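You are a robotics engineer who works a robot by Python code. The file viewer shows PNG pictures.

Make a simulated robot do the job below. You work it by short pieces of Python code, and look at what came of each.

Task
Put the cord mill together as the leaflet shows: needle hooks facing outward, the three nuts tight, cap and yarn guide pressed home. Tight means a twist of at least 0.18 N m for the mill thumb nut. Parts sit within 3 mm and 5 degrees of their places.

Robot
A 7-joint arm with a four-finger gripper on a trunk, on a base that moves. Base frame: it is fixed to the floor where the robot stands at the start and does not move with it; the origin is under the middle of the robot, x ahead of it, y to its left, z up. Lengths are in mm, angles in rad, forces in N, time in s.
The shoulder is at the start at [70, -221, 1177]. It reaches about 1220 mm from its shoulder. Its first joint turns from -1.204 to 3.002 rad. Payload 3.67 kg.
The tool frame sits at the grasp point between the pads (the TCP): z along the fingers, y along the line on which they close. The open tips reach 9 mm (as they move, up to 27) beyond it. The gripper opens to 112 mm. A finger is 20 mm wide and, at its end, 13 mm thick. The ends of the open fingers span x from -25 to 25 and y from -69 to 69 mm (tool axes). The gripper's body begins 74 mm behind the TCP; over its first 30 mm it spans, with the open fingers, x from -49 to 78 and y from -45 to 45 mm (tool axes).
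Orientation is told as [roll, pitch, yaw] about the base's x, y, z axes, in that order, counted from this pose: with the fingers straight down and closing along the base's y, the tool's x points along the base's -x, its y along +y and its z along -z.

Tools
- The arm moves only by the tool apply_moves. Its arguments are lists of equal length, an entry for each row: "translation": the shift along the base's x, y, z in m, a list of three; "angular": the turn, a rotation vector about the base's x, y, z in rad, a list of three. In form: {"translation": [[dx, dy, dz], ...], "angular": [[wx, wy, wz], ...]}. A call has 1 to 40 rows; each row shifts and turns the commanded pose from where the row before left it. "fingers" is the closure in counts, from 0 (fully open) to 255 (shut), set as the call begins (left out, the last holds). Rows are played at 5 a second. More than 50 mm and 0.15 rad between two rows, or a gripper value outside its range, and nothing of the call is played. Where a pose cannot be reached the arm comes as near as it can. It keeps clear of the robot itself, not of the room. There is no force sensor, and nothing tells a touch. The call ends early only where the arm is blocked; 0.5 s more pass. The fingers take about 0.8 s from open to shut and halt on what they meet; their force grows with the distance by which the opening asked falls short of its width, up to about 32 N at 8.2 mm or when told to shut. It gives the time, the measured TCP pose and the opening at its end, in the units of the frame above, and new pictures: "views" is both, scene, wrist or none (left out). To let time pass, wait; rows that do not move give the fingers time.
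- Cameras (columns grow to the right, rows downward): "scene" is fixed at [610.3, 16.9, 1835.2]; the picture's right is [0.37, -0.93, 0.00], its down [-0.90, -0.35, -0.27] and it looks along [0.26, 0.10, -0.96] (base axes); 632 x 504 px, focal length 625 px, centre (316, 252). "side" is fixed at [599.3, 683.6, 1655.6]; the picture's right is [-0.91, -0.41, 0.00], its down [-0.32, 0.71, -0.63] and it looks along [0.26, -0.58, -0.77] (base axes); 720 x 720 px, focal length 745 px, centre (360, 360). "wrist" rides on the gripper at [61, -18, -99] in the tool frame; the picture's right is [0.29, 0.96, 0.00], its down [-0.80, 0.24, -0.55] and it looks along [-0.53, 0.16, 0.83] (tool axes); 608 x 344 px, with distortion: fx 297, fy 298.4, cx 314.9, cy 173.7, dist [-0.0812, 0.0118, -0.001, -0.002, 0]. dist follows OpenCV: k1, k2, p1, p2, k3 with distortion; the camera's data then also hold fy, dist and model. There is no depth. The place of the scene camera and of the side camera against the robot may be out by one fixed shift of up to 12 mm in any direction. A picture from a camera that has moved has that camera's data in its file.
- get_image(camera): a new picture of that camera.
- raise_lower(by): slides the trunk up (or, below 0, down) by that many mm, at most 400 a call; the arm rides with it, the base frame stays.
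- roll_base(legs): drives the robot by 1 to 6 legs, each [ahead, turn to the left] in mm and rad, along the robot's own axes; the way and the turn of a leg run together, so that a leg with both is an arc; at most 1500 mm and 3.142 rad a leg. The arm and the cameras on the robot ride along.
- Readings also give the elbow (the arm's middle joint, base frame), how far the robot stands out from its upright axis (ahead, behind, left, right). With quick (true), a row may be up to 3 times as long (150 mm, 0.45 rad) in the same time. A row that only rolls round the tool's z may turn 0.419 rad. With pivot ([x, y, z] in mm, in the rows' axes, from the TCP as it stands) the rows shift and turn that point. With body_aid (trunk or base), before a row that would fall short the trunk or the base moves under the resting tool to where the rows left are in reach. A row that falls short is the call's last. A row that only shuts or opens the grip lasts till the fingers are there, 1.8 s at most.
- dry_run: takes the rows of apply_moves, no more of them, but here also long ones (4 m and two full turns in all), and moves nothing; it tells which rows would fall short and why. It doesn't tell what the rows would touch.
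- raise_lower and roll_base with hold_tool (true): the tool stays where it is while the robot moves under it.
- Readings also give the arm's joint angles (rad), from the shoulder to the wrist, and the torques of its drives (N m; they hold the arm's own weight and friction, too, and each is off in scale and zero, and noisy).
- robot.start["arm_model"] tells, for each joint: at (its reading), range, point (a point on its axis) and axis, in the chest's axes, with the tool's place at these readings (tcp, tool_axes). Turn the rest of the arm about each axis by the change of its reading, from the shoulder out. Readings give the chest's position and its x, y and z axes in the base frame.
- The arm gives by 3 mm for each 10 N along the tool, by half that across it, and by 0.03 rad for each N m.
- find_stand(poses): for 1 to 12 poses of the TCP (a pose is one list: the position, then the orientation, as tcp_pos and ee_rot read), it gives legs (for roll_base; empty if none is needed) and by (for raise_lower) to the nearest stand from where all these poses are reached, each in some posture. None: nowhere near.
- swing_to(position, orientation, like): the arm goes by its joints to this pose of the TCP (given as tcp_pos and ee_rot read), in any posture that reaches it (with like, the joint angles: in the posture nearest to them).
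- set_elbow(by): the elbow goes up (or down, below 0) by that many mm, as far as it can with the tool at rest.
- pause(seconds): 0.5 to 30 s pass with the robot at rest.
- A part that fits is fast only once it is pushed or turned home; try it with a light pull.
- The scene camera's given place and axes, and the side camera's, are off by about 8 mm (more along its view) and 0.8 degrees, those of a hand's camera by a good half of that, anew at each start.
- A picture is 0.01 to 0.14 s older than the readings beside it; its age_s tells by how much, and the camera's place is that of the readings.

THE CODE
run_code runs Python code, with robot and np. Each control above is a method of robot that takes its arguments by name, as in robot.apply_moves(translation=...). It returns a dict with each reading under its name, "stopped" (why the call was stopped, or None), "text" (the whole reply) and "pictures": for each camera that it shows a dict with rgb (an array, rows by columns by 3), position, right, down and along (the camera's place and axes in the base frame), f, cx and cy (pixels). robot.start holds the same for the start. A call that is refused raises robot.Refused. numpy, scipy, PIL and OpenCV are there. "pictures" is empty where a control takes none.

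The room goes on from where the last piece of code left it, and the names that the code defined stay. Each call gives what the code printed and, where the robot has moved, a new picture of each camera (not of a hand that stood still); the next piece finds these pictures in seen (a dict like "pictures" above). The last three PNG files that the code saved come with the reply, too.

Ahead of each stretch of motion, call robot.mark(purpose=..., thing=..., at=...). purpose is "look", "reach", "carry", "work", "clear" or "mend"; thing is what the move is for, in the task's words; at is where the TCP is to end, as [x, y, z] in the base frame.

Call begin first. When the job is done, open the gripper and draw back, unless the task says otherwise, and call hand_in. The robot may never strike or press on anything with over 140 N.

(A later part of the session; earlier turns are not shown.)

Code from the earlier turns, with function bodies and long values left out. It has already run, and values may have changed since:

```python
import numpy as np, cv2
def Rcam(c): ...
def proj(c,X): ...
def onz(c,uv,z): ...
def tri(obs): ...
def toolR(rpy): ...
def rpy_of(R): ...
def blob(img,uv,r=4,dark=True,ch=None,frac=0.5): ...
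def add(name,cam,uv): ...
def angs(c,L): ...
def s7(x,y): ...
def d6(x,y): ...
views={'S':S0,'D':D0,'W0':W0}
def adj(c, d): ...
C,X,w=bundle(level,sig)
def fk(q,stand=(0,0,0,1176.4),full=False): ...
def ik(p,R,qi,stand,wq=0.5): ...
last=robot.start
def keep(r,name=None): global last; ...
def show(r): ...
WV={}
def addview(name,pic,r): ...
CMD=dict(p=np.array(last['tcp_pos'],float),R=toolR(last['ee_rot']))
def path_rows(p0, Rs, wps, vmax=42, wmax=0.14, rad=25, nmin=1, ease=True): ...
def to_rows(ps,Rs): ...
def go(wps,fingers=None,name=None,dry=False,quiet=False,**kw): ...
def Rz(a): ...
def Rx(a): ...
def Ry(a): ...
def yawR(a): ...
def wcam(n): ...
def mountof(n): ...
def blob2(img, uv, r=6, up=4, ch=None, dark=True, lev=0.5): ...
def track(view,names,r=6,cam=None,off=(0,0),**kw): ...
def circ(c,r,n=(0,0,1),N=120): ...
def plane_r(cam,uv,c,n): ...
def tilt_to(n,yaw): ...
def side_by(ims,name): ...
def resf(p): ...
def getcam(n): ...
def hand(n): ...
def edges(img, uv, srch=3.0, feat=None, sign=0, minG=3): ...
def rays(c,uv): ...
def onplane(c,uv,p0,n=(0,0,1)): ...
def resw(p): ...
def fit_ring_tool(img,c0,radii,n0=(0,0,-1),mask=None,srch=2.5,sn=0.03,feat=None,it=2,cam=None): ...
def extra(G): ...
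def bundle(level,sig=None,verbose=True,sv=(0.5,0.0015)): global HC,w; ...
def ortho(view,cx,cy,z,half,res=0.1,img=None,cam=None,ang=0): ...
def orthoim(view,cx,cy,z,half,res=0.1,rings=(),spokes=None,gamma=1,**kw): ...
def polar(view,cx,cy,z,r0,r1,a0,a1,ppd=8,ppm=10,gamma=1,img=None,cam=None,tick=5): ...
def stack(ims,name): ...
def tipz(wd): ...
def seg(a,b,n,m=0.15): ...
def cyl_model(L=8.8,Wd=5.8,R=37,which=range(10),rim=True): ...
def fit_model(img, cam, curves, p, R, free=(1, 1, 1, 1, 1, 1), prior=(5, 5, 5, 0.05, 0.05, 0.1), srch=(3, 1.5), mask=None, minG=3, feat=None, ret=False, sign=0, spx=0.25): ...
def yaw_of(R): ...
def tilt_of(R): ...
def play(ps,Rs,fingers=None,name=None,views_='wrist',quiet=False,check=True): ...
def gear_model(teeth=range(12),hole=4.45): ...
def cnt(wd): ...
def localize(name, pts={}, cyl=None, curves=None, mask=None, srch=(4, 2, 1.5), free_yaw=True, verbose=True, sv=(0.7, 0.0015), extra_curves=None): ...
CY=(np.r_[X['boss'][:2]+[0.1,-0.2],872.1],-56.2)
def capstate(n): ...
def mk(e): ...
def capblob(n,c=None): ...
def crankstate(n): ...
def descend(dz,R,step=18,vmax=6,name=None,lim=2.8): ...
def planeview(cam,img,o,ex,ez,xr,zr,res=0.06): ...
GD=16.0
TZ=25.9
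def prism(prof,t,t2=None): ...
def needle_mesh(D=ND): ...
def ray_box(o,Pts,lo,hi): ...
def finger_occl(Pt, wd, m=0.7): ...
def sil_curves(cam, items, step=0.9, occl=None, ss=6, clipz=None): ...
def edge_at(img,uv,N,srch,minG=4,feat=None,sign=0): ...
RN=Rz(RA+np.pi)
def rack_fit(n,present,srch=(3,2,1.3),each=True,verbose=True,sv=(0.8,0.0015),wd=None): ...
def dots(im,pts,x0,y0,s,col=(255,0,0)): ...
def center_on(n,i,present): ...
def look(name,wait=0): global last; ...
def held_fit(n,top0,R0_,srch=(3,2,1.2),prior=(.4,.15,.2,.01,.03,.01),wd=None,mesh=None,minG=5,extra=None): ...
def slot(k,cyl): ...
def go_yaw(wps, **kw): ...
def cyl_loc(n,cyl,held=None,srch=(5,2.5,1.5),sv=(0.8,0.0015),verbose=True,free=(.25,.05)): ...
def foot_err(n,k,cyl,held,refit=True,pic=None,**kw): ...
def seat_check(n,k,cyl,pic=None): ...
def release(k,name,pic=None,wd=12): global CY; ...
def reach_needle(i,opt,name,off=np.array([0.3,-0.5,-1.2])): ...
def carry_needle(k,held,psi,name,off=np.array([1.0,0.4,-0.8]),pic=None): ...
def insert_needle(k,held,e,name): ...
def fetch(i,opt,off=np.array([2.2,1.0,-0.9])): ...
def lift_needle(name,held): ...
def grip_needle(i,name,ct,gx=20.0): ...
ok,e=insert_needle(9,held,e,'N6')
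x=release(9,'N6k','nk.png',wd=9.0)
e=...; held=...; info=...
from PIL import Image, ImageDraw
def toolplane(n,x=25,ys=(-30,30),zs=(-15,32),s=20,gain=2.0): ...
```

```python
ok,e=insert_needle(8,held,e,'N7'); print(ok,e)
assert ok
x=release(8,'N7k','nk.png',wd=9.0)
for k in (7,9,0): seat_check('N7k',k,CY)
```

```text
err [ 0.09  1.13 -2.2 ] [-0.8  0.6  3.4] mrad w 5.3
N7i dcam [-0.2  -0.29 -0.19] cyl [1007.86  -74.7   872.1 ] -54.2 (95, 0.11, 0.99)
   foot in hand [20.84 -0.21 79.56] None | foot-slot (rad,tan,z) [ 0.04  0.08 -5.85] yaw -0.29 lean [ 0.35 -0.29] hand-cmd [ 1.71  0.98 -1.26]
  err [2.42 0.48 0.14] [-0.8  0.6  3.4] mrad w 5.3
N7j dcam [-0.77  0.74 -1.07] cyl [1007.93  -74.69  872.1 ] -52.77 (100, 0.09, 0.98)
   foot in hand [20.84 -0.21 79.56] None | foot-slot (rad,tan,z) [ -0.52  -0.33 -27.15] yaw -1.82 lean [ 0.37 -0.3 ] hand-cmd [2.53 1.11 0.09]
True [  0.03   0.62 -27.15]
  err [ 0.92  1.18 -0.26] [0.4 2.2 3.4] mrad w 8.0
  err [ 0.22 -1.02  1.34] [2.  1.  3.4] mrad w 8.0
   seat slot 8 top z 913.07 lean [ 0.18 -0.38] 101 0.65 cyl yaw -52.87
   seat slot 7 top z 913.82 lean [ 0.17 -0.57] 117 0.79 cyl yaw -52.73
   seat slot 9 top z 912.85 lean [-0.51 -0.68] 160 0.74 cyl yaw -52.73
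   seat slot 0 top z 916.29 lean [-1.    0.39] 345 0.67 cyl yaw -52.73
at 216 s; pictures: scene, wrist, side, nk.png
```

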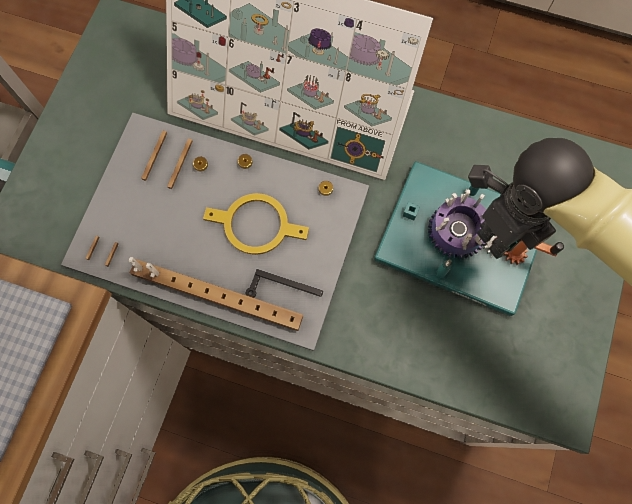

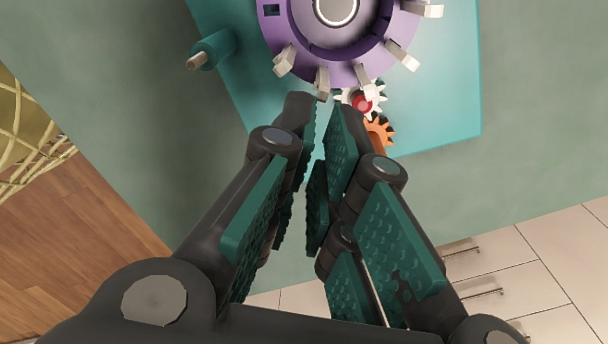

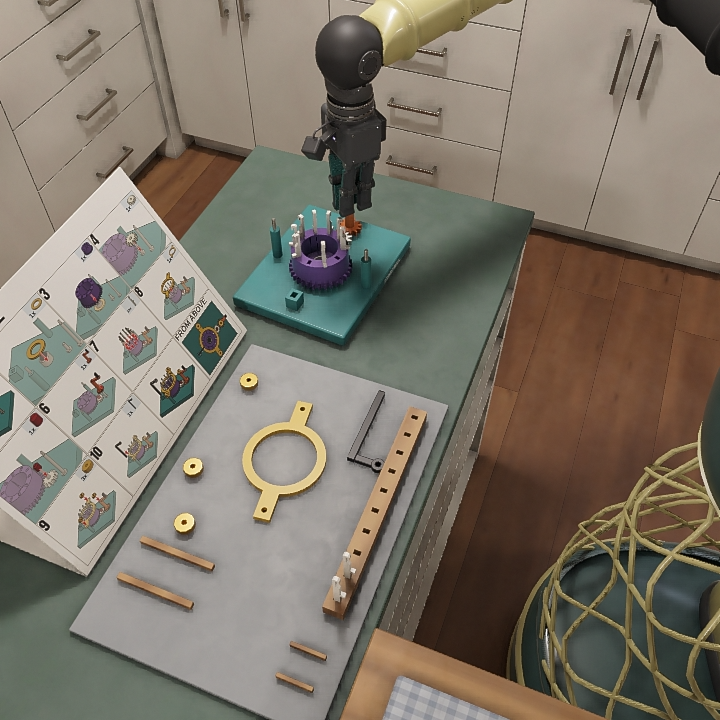

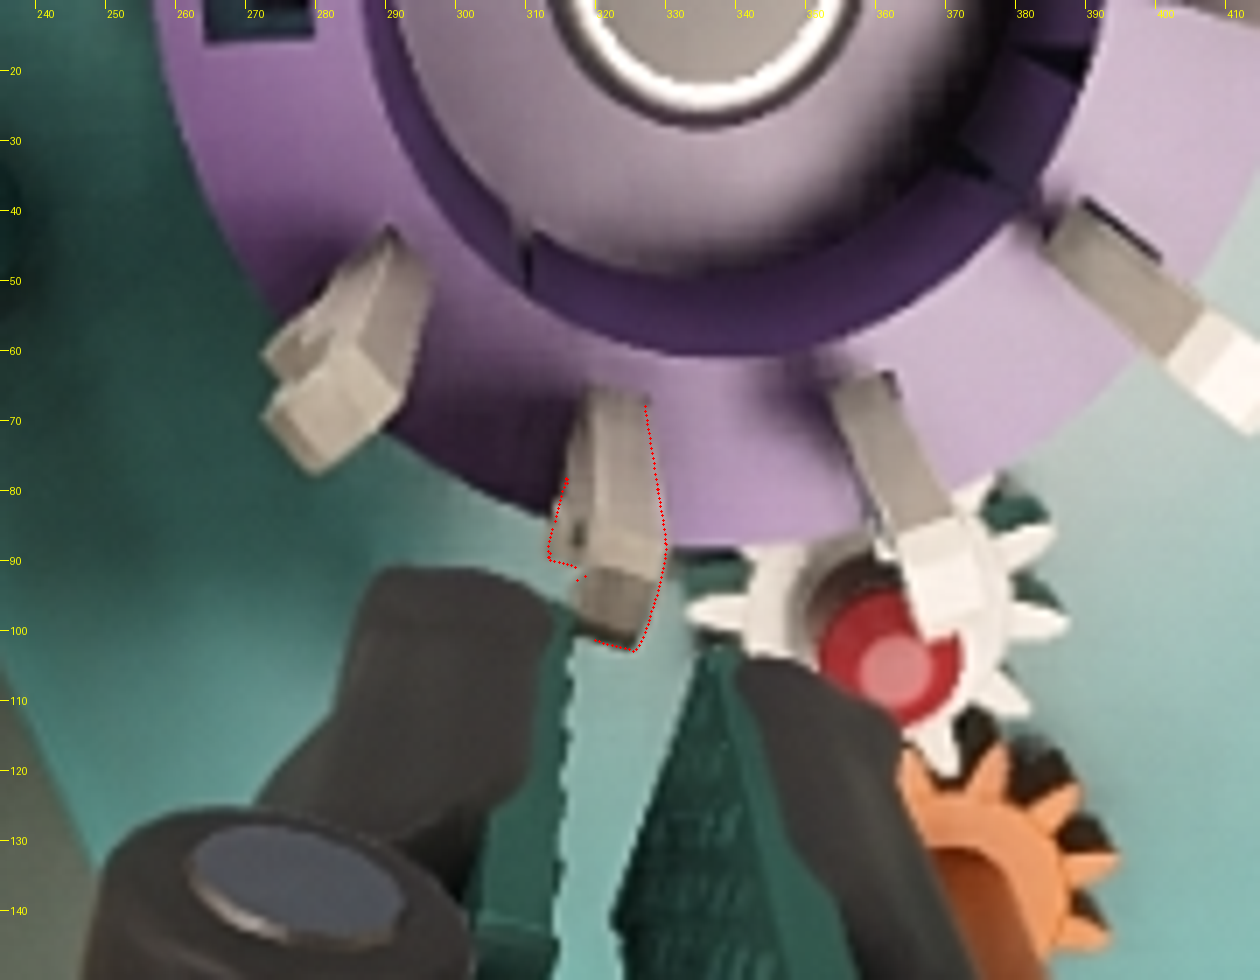

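```python
held,info=fetch(8,1,off=np.array([3.0,1.4,-1.0]))
if info[2]>0.8: e,o,held,info=carry_needle(6,held,np.radians(-197),'N8h',off=np.array([1.6,0.7,-0.4]),pic='nh.png')
```

```text
err [-1.22 -1.11 -2.5 ] [-0.  1.  2.] mrad w 16.2
N8a dcam [-0.83  1.4   0.37] [0.74 0.31 0.23] n 215 bias -0.1 inl 0.77 leans {8: [0.0, -0.1], 9: [0.1, 0.1]}
   needle in tool [22.13 -1.49  8.21] hand-cmd [-0.01 -0.41 -2.62]
  err [-1.07 -0.07 -0.93] [-0.  1.  2.] mrad w 16.2
N8c0 dcam [-1.13  1.43  0.19] [0.61 0.55 0.08] n 208 bias -0.1 inl 0.77 leans {8: [0.2, -0.1], 9: [0.1, 0.1]}
   needle in tool [19.94 -0.1  11.08] hand-cmd [ 0.5  -0.25 -1.25]
  err [-0.67 -0.17 -1.03] [-0.  1.  2.] mrad w 5.1
N8g dcam [-1.4   0.74  1.52] [0.94 0.93 0.18] n 195 bias -0.17 inl 0.93 leans {8: [0.0, -0.1], 9: [-0.1, 0.1]}
   needle in tool [19.69 -0.03  9.41] hand-cmd [ 0.59 -0.17 -2.91]
  err [ 2.13 -0.77 -0.63] [-0.  1.  2.] mrad w 5.1
   held [19.74  0.22  9.38] foot [19.74 -0.37 80.88] (168, -0.01, 0.98)
  err [ 2.36 -0.1   0.52] [-4.8  1.4  6.5] mrad w 5.1
N8h dcam [-0.87  0.61 -0.57] cyl [1007.88  -74.75  872.1 ] -52.83 (99, 0.11, 1.0)
   foot in hand [19.57 -0.38 80.88] (161, -0.02, 0.98) | foot-slot (rad,tan,z) [-1.03  0.44  4.13] yaw 0.34 lean [ 0.27 -0.35] hand-cmd [2.85 0.01 1.17]
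at 227 s; pictures: scene, wrist, side, arr.png, held.png, nh.png
```

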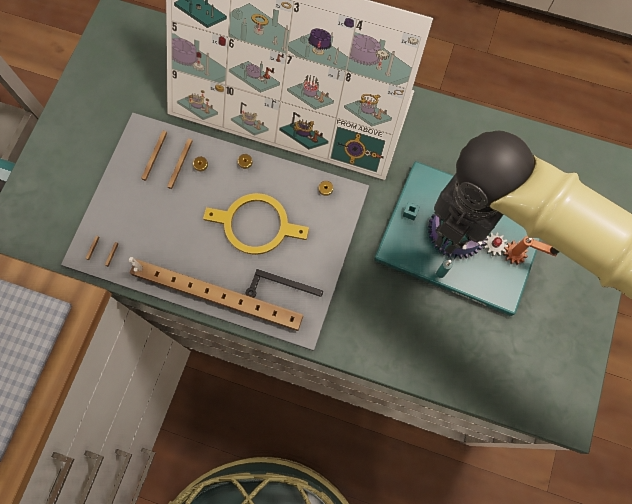

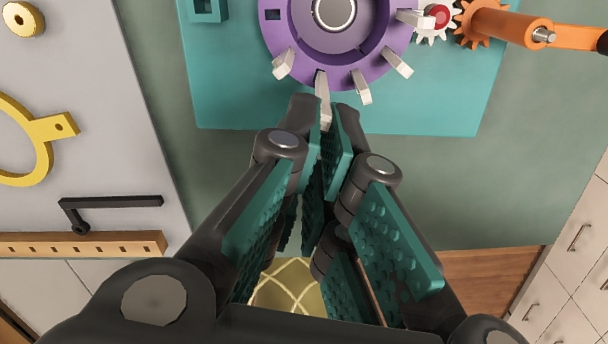

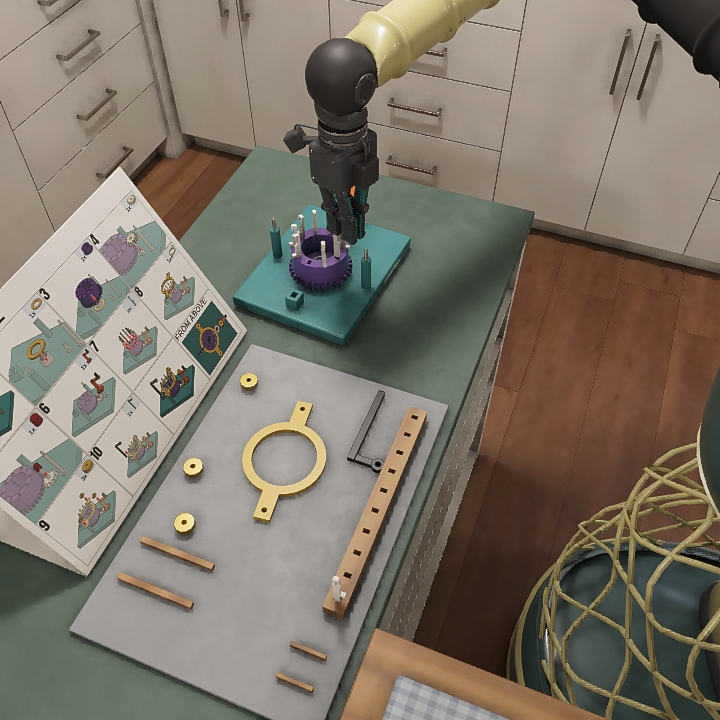

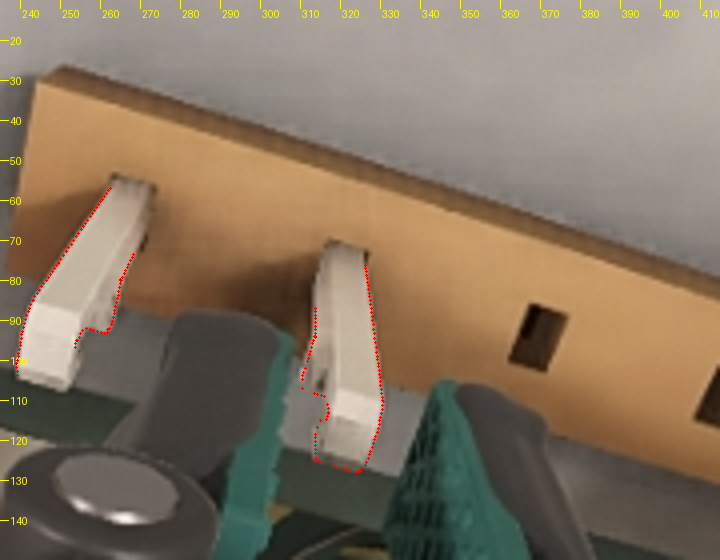

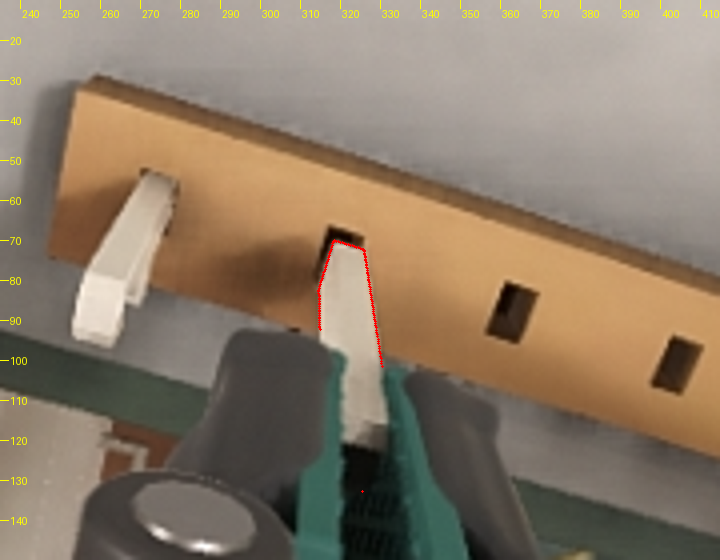

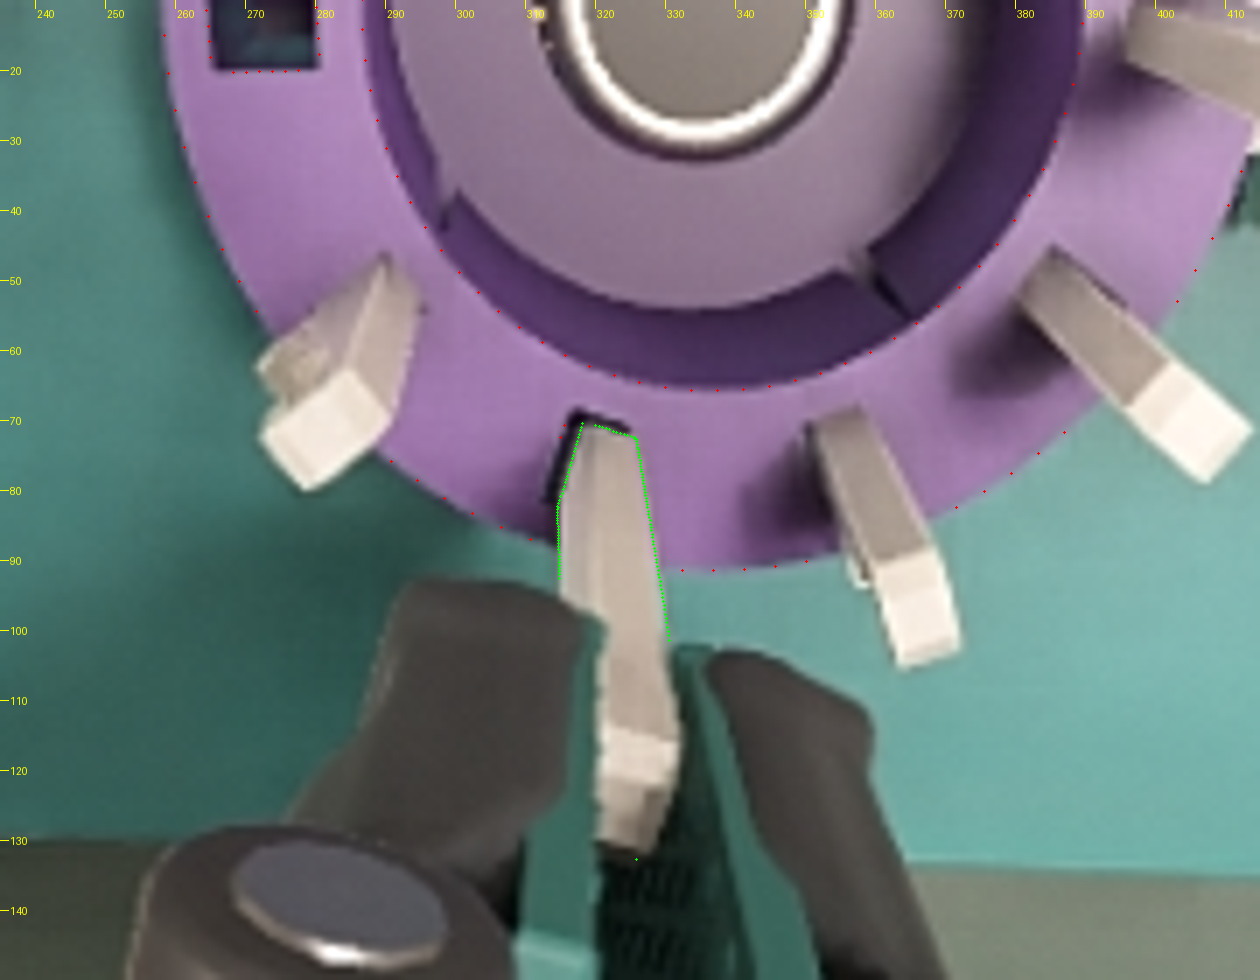

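```python
ok,e=insert_needle(6,held,e,'N8'); print(ok,e)
assert ok
x=release(6,'N8k','nk.png',wd=9.0)
assert abs(x[2])<3
held,info=fetch(9,1,off=np.array([1.8,0.3,-1.8]))
if info[2]>0.8: e,o,held,info=carry_needle(4,held,np.radians(-269),'N9h',off=np.array([1.9,0.5,0.2]),pic='nh.png')
```

```text
err [1.52 1.38 0.35] [-5.3 -3.7  6.4] mrad w 5.1
N8i dcam [ 0.06 -0.03 -0.95] cyl [1007.8   -74.66  872.1 ] -52.54 (97, 0.1, 0.98)
   foot in hand [19.57 -0.38 80.88] None | foot-slot (rad,tan,z) [ 0.2  -0.33 -5.41] yaw -0.02 lean [-0.14 -0.28] hand-cmd [2.07 0.43 0.12]
  err [2.16 1.91 0.94] [-5.1  0.5  4.4] mrad w 5.1
N8j dcam [-1.18  0.2  -0.64] cyl [1007.84  -74.78  872.1 ] -52.73 (89, 0.1, 0.99)
   foot in hand [19.57 -0.38 80.88] None | foot-slot (rad,tan,z) [  0.05  -0.55 -28.94] yaw 0.13 lean [ 0.13 -0.24] hand-cmd [ 2.67  0.87 -0.24]
True [  0.11   0.54 -28.94]
  err [ 0.66  0.91 -1.46] [ 0.   0.  -2.5] mrad w 8.0
  err [0.76 0.31 0.14] [ 1.9 -0.6 -2.5] mrad w 8.0
   seat slot 6 top z 914.59 lean [-0.19  0.39] 78 0.81 cyl yaw -52.6
  err [-1.22  0.89 -0.2 ] [ 0. -1. -2.] mrad w 16.0
N9a dcam [-0.43  0.36  0.01] [ 0.14 -0.16 -0.19] n 114 bias 0.02 inl 0.79 leans {9: [0.2, -0.3]}
   needle in tool [21.75  0.62 11.05] hand-cmd [-0.83  0.52 -0.67]
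  err [-0.85  1.3  -0.2 ] [ 1. -1. -2.] mrad w 5.2
N9g dcam [-0.34 -0.54  0.03] [-0.21  0.05  0.01] n 30 bias -0.15 inl 1.0 leans {9: [-0.0, -0.1]}
   needle in tool [20.55  0.36 10.52] hand-cmd [ 0.16  1.09 -1.21]
  err [ 0.65  1.7  -0.3 ] [ 1. -1. -2.] mrad w 5.2
   held [21.04  0.31 10.5 ] foot [21.21 -0.22 82.  ] (175, -0.09, 0.97)
  err [-1.51 -0.02 -0.3 ] [-0.1  2.  -2.1] mrad w 5.2
N9h dcam [-1.35 -0.22  0.09] cyl [1007.73  -74.69  872.1 ] -52.64 (81, 0.1, 1.0)
   foot in hand [21.07 -0.21 81.98] (177, -0.03, 0.97) | foot-slot (rad,tan,z) [-0.73  2.43  2.25] yaw 0.02 lean [-0.37  0.11] hand-cmd [-0.45 -0.37 -0.19]
at 240 s; pictures: scene, wrist, side, arr.png, held.png, nh.png
```

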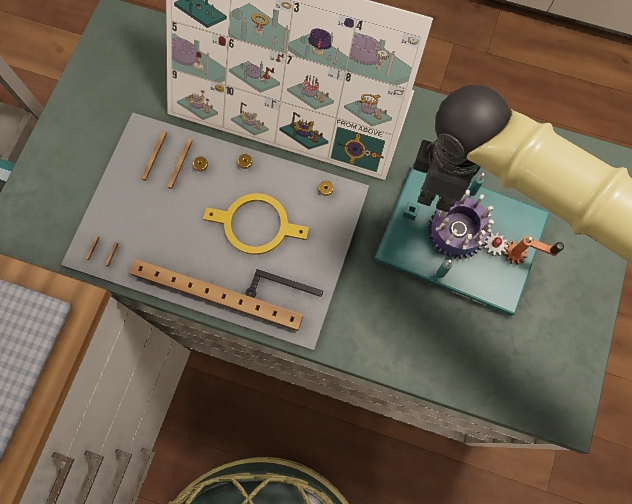

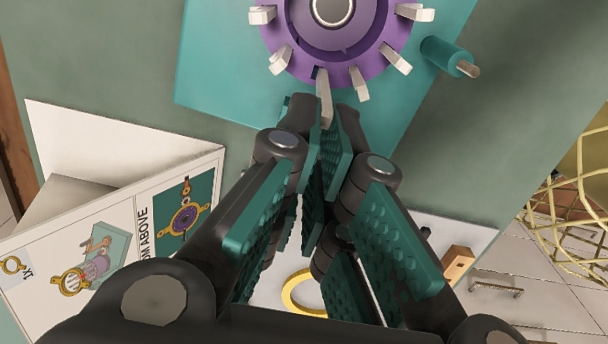

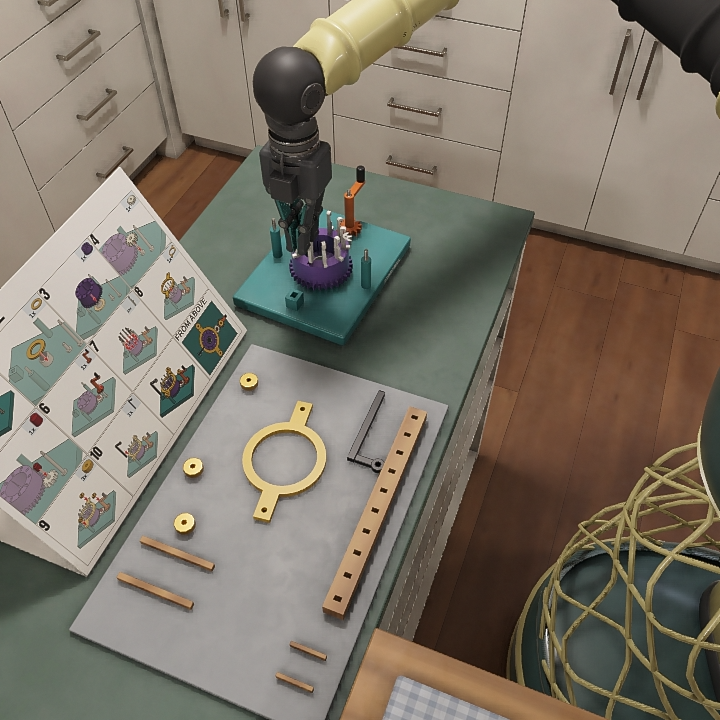

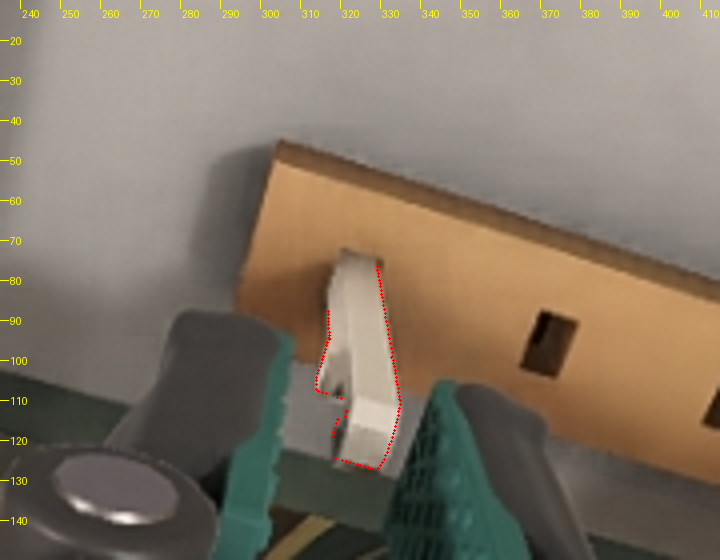

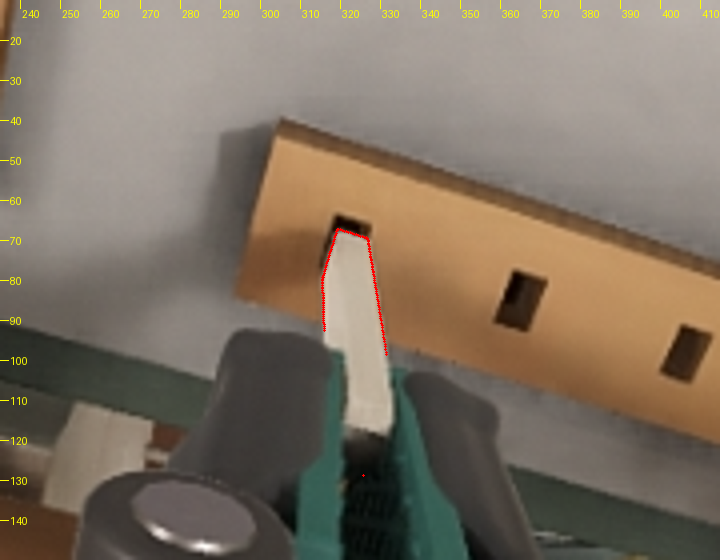

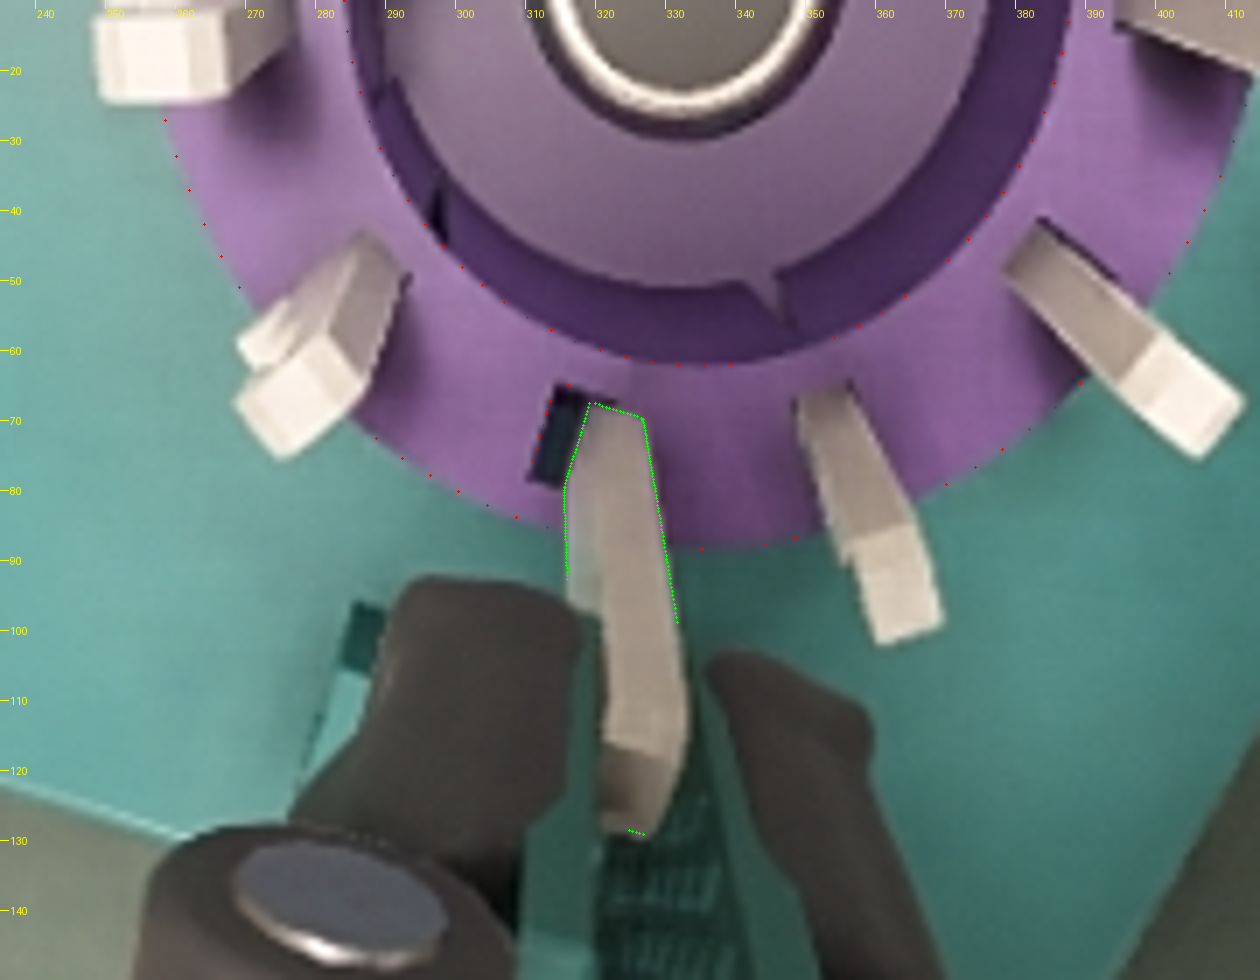

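```python
ok,e=insert_needle(4,held,e,'N9'); print(ok,e)
assert ok
x=release(4,'N9k','nk.png',wd=9.0)
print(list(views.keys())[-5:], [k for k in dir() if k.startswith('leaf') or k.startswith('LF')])
```

```text
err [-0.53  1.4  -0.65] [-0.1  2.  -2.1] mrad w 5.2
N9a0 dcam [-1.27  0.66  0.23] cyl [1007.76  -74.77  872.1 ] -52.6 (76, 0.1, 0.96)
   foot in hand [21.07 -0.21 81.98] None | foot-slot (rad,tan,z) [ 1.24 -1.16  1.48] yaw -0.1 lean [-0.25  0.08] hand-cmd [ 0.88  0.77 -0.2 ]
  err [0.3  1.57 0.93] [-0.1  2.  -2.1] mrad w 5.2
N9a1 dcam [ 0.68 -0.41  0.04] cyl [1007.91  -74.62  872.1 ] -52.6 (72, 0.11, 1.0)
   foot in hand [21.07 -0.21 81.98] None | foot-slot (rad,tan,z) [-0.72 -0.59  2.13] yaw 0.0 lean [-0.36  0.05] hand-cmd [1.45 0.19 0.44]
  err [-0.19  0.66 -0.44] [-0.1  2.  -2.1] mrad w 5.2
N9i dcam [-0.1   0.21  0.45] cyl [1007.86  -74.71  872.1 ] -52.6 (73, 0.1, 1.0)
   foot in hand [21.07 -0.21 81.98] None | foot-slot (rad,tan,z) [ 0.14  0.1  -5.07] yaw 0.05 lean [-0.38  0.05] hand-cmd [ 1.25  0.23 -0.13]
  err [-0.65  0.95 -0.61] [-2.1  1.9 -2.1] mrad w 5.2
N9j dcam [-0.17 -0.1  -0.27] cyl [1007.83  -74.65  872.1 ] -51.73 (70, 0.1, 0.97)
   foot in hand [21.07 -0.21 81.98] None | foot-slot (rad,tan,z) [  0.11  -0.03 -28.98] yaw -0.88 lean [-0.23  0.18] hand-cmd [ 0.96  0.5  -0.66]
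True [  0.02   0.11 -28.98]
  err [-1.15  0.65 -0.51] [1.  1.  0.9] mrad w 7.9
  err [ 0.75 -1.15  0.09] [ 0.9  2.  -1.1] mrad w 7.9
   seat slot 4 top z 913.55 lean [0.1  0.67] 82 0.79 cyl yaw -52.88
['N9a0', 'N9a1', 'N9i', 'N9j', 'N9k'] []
at 245 s; pictures: scene, wrist, side, nk.png
```

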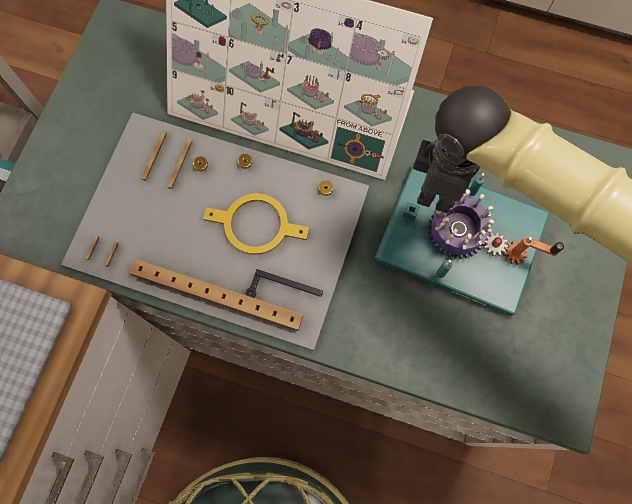

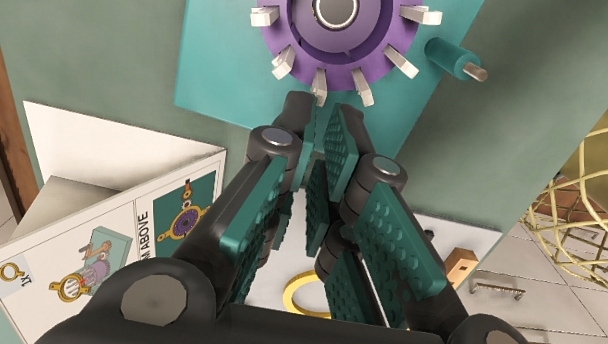

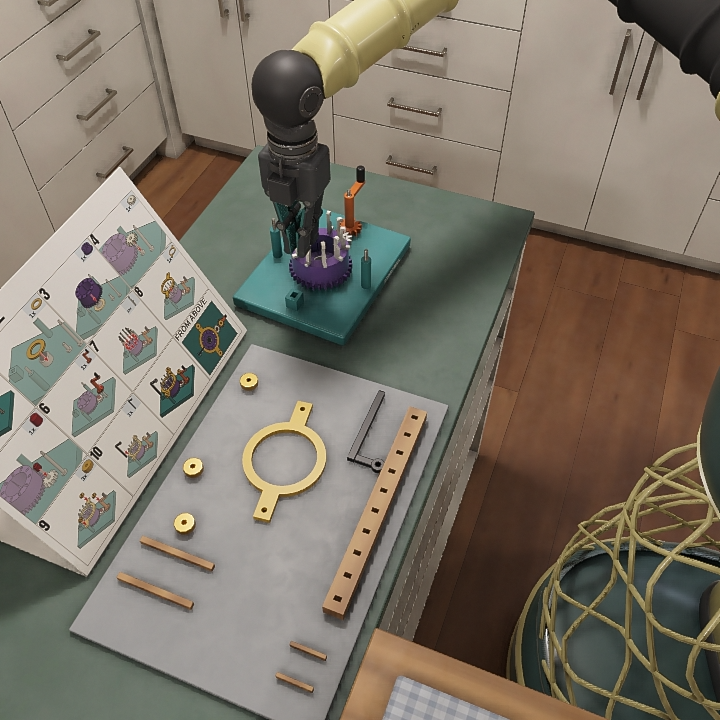

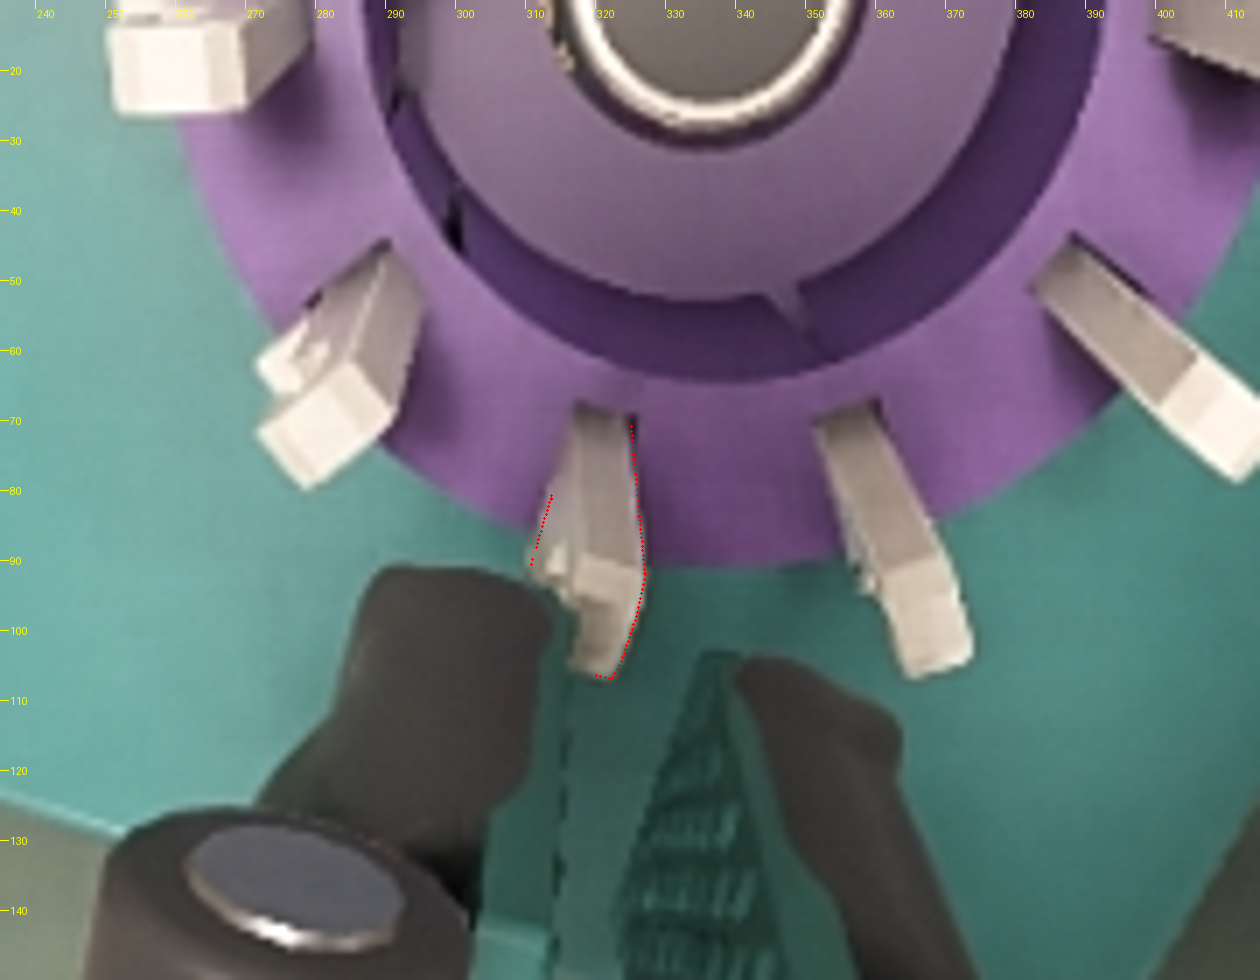

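```python
print(list(views.keys()))
print({k:v.round(1) for k,v in X.items()})
s=seen['scene']['rgb']; d=seen['side']['rgb']
Image.fromarray(s[60:185,160:420]).resize((1560,750),Image.LANCZOS).save('a.png')
Image.fromarray(d[270:580,30:260]).resize((920,1240),Image.LANCZOS).save('b.png')
```

```text
['S', 'D', 'W0', 'W1', 'W2', 'W3', 'W4', 'W5', 'W6', 'W7', 'W8', 'W9', 'W10', 'W11', 'W12', 'W13', 'W14', 'W15', 'W16', 'W17', 'W18', 'W19', 'W20', 'W21', 'W22', 'W23', 'W24', 'W25', 'W26', 'W27', 'W28', 'W29', 'W30', 'W31', 'W32', 'W33', 'W34', 'W35', 'W36', 'W37', 'W38', 'W39', 'W40', 'W41', 'W42', 'W43', 'W44', 'W45', 'W46', 'N0a', 'N0b', 'N0c', 'N0d', 'N0e', 'N0f', 'N0g', 'N0h', 'N0i', 'N0j', 'N0k', 'N1a', 'N1c0', 'N1g', 'N1l', 'N1h', 'N1i', 'N1j', 'N1k', 'N2a', 'N2g', 'N2l', 'N2h', 'N2a0', 'N2i', 'N2j', 'N2k', 'N3a', 'N3g', 'N3l', 'N3h', 'N3i', 'N3j', 'N3k', 'N4a', 'N4c0', 'N4g', 'N4l', 'N4h', 'N4a0', 'N4i', 'N4j', 'N4k', 'N5a', 'N5c0', 'N5c1', 'N5g', 'N5l', 'N5h', 'N5i', 'N5j', 'N5k', 'N6a', 'N6g', 'N6l', 'N6h', 'N6a0', 'N6i', 'N6j', 'N6k', 'N7a', 'N7g', 'N7l', 'N7h', 'N7i', 'N7j', 'N7k', 'N8a', 'N8c0', 'N8g', 'N8l', 'N8h', 'N8i', 'N8j', 'N8k', 'N9a', 'N9g', 'N9l', 'N9h', 'N9a0', 'N9a1', 'N9i', 'N9j', 'N9k']
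{'ringA': array([887.8, 333.4, 814.6]), 'ringB': array([914.3, 175.6, 814.7]), 'nut1': array([968.3, 390.2, 818.8]), 'nut2': array([1001.8,  317.7,  818.7]), 'nut3': array([1005.3,  164.2,  818.7]), 'idler': array([865.2, 117.6, 816.6]), 'crank': array([927.7, 121.1, 879.2]), 'eye': array([783.8, 214.7, 815.1]), 'matA': array([1020.8,  553. ,  805.6]), 'matB': array([1041.1,   95. ,  805.6]), 'matC': array([733.9,  81.3, 805.6]), 'slot1': array([862. , 483.2, 851.7]), 'slot0': array([870.6, 462. , 851.7]), 'slot9': array([865.1, 439.8, 851.7]), 'slot8': array([847.6, 425.1, 851.6]), 'slot7': array([824.8, 423.4, 851.6]), 'slot6': array([805.4, 435.5, 851.7]), 'slot5': array([796.7, 456.6, 851.7]), 'slot4': array([802.2, 478.9, 851.7]), 'slot3': array([819.7, 493.7, 851.6]), 'slot2': array([842.6, 495.2, 851.6]), 'sock': array([1010.7,   10.4,  845. ]), 'boss': array([1007.8,  -74.6,  840.4]), 'postF': array([1087.8,  -77.3,  898.2]), 'postN': array([927.9, -71.9, 898.2]), 'pinS': array([1005.5, -140.6,  846.6]), 'pinL': array([1004.3, -176.5,  909.3]), 'colS': array([1005.5, -140.6,  826.7]), 'colL': array([1004.3, -176.5,  826.7]), 'bFL': array([1106.7,   33.6,  822.2]), 'bFR': array([1098.5, -213. ,  822.4]), 'bNR': array([ 906.3, -206.2,  822.4]), 'bNL': array([915.2,  40.9, 822.6]), 'tabNR': array([ 741.1, -380.6,  799.2]), 'wood': array([695.4, 425.2, 852.2]), 'leafBR': array([1063.6,   72.1,  801.8]), 'leafTR': array([1213.1,   79.3, 1063.7]), 'leafBL': array([1043.2,  492.1,  803.1]), 'postNs': array([927.9, -71.8, 877.8]), 'postFs': array([1087.8,  -77.3,  877.8]), 'cap': array([795.9, 336.8, 822.7]), 'capOn': array([1005.5, -140.6,  854.4])}
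at 245 s; pictures: a.png, b.png
```

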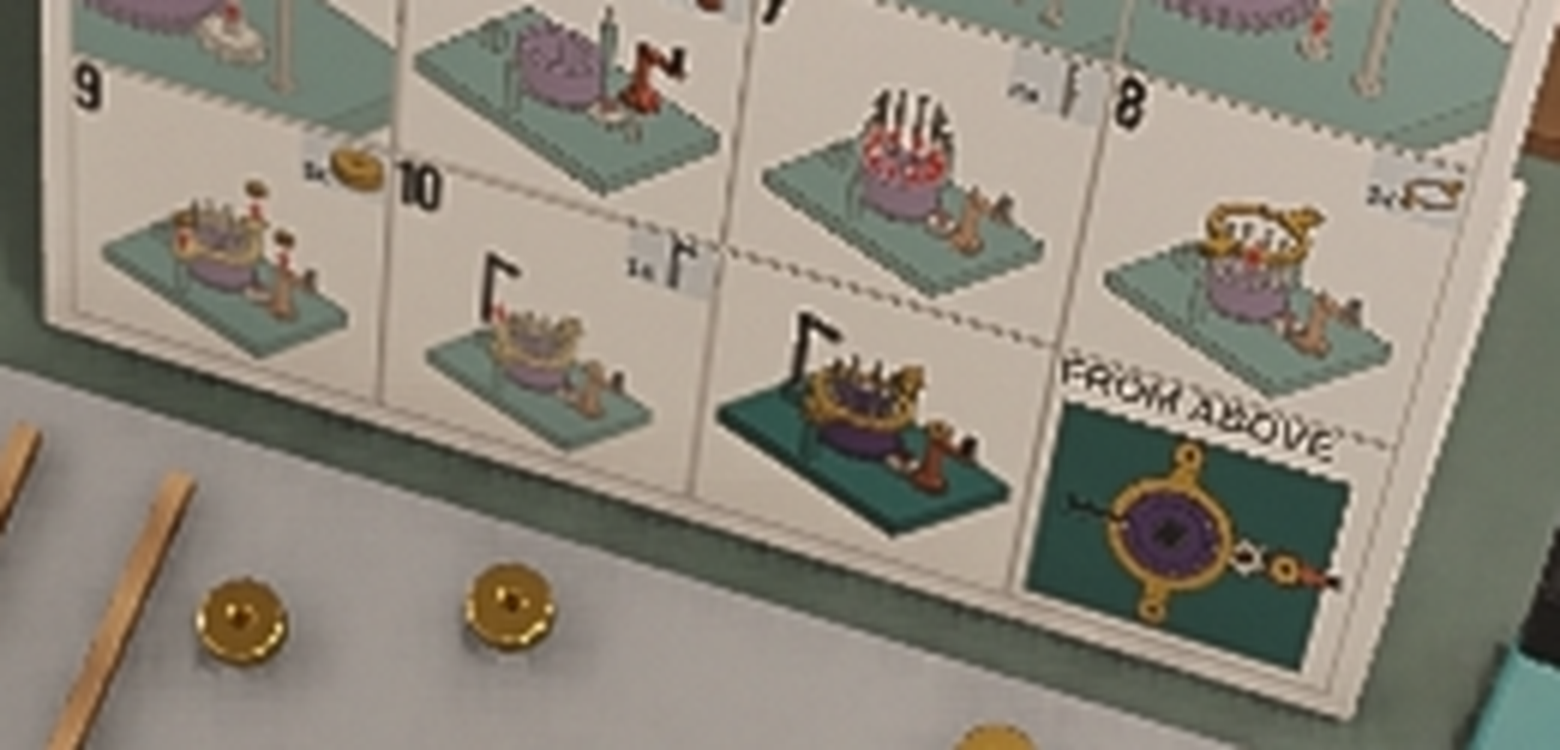

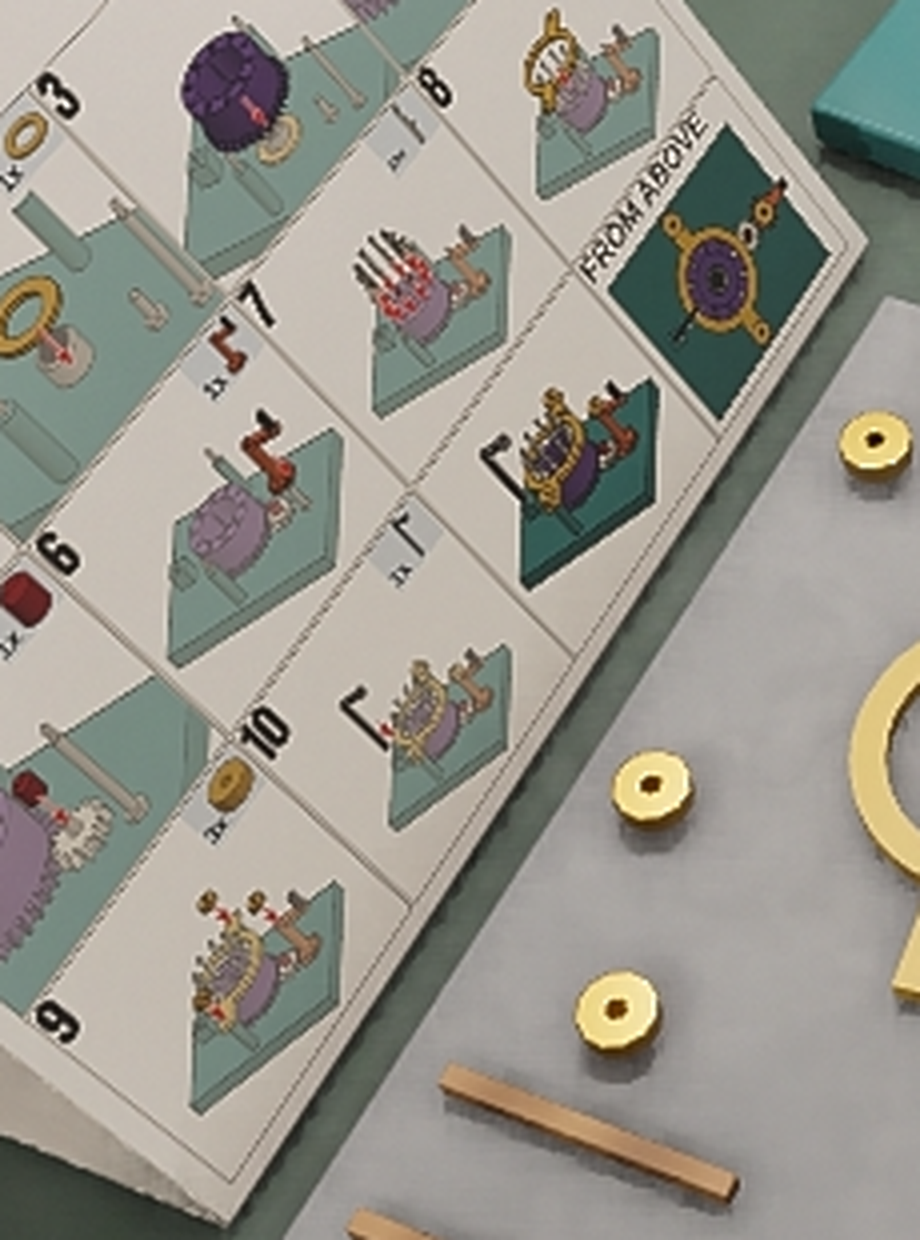

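```python
RC=(X['ringA']+X['ringB'])/2; RAng=np.arctan2(*(X['ringA']-X['ringB'])[[1,0]]); print(RC,np.degrees(RAng),np.linalg.norm(X['ringA']-X['ringB']))
pts=RC+np.array([[92,0,0],[-92,0,0],[0,53,0],[0,-53,0],[0,0,0],[37,37,0],[-37,37,0],[37,-37,0],[-37,-37,0]])@Rz(RAng).T
for n in views:
    if n in('S','D'): continue
    c=getcam(n); uv=proj(c,pts); q=(pts-c['position'])@Rcam(c).T; hp,hR=hand(n)
    ok=(q[:,2]>20)&(np.hypot(q[:,0],q[:,1])/q[:,2]<1.4)&(uv[:,0]>0)&(uv[:,0]<608)&(uv[:,1]>0)&(uv[:,1]<344)&~finger_occl((pts-hp)@hR,WV[n]['w'],1.5)
    if ok.sum()>=6: print(n,ok.sum(),c['position'].round(0),np.linalg.norm(c['position']-RC).round(0))
```

```text
[901.04 254.52 814.65] 99.51371408831501 159.9838787361485
W37 9 [ 876.  100. 1014.] 253.0
W38 8 [879. 101. 985.] 230.0
W39 9 [ 878.  101. 1010.] 249.0
at 245 s; pictures: none, as the robot has not moved
```

```python
def best_views(P_,k=4,names=None):
    out=[]
    for n in (names or views):
        if n in('S','D'): continue
        c=getcam(n); uv=proj(c,P_); q=(P_-c['position'])@Rcam(c).T; hp,hR=hand(n)
        ok=(q[:,2]>20)&(np.hypot(q[:,0],q[:,1])/q[:,2]<1.4)&(uv[:,0]>0)&(uv[:,0]<608)&(uv[:,1]>0)&(uv[:,1]<344)&~finger_occl((P_-hp)@hR,WV[n]['w'],1.5)
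        if ok.all(): out.append((round(float(q[:,2].mean())),n))
    return sorted(out)[:k]
for key in('ringA','ringB','nut1','nut2','nut3'):
    print(key,best_views(X[key]+np.array([[12,12,0],[-12,12,0],[12,-12,0],[-12,-12,0]]),10))
side_by([orthoim(n,RC[0],RC[1],814.65,100,res=0.25,rings=(42,52),ang=RAng) for n in('W37','W39')]).save('a.png')
```

```text
ringA [(200, 'W28')]
ringB [(174, 'W38'), (195, 'W39'), (198, 'W28'), (198, 'W29'), (200, 'W37'), (233, 'N8j'), (252, 'N8i'), (255, 'N2j'), (256, 'N8k'), (261, 'N8h')]
nut1 [(213, 'W5'), (253, 'W3'), (260, 'W39'), (265, 'W37'), (379, 'W2')]
nut2 [(231, 'W12'), (264, 'W39'), (408, 'W2')]
nut3 [(233, 'W12'), (251, 'N1j'), (271, 'N1i'), (272, 'N1k'), (279, 'N1h'), (290, 'N2j'), (311, 'N2i'), (311, 'N2k'), (316, 'N2a0'), (318, 'N2h')]
Traceback (most recent call last):
  File "code107", line 11, in <module>
    side_by([orthoim(n,RC[0],RC[1],814.65,100,res=0.25,rings=(42,52),ang=RAng) for n in('W37','W39')]).save('a.png')
    ~~~~~~~^^^^^^^^^^^^^^^^^^^^^^^^^^^^^^^^^^^^^^^^^^^^^^^^^^^^^^^^^^^^^^^^^^^^^^^^^^^^^^^^^^^^^^^^^^^
TypeError: side_by() missing 1 required positional argument: 'name'
at 245 s; pictures: none, as the robot has not moved
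```

```python
side_by([orthoim(n,RC[0],RC[1],814.65,100,res=0.25,rings=(42,52),ang=RAng) for n in('W37','W39')],'a.png')
side_by([orthoim('W28',*X['ringA'][:2],814.65,20,res=0.08,rings=(3.5,11),ang=RAng),orthoim('W38',*X['ringB'][:2],814.65,20,res=0.08,rings=(3.5,11),ang=RAng),orthoim('W29',*X['ringB'][:2],814.65,20,res=0.08,rings=(3.5,11),ang=RAng)],'b.png')
side_by([orthoim(n,*X[k][:2],818.7,20,res=0.08,rings=(3.2,12)) for n,k in(('W5','nut1'),('W12','nut2'),('W12','nut3'))],'c.png')
```

```text
at 245 s; pictures: a.png, b.png, c.png
```

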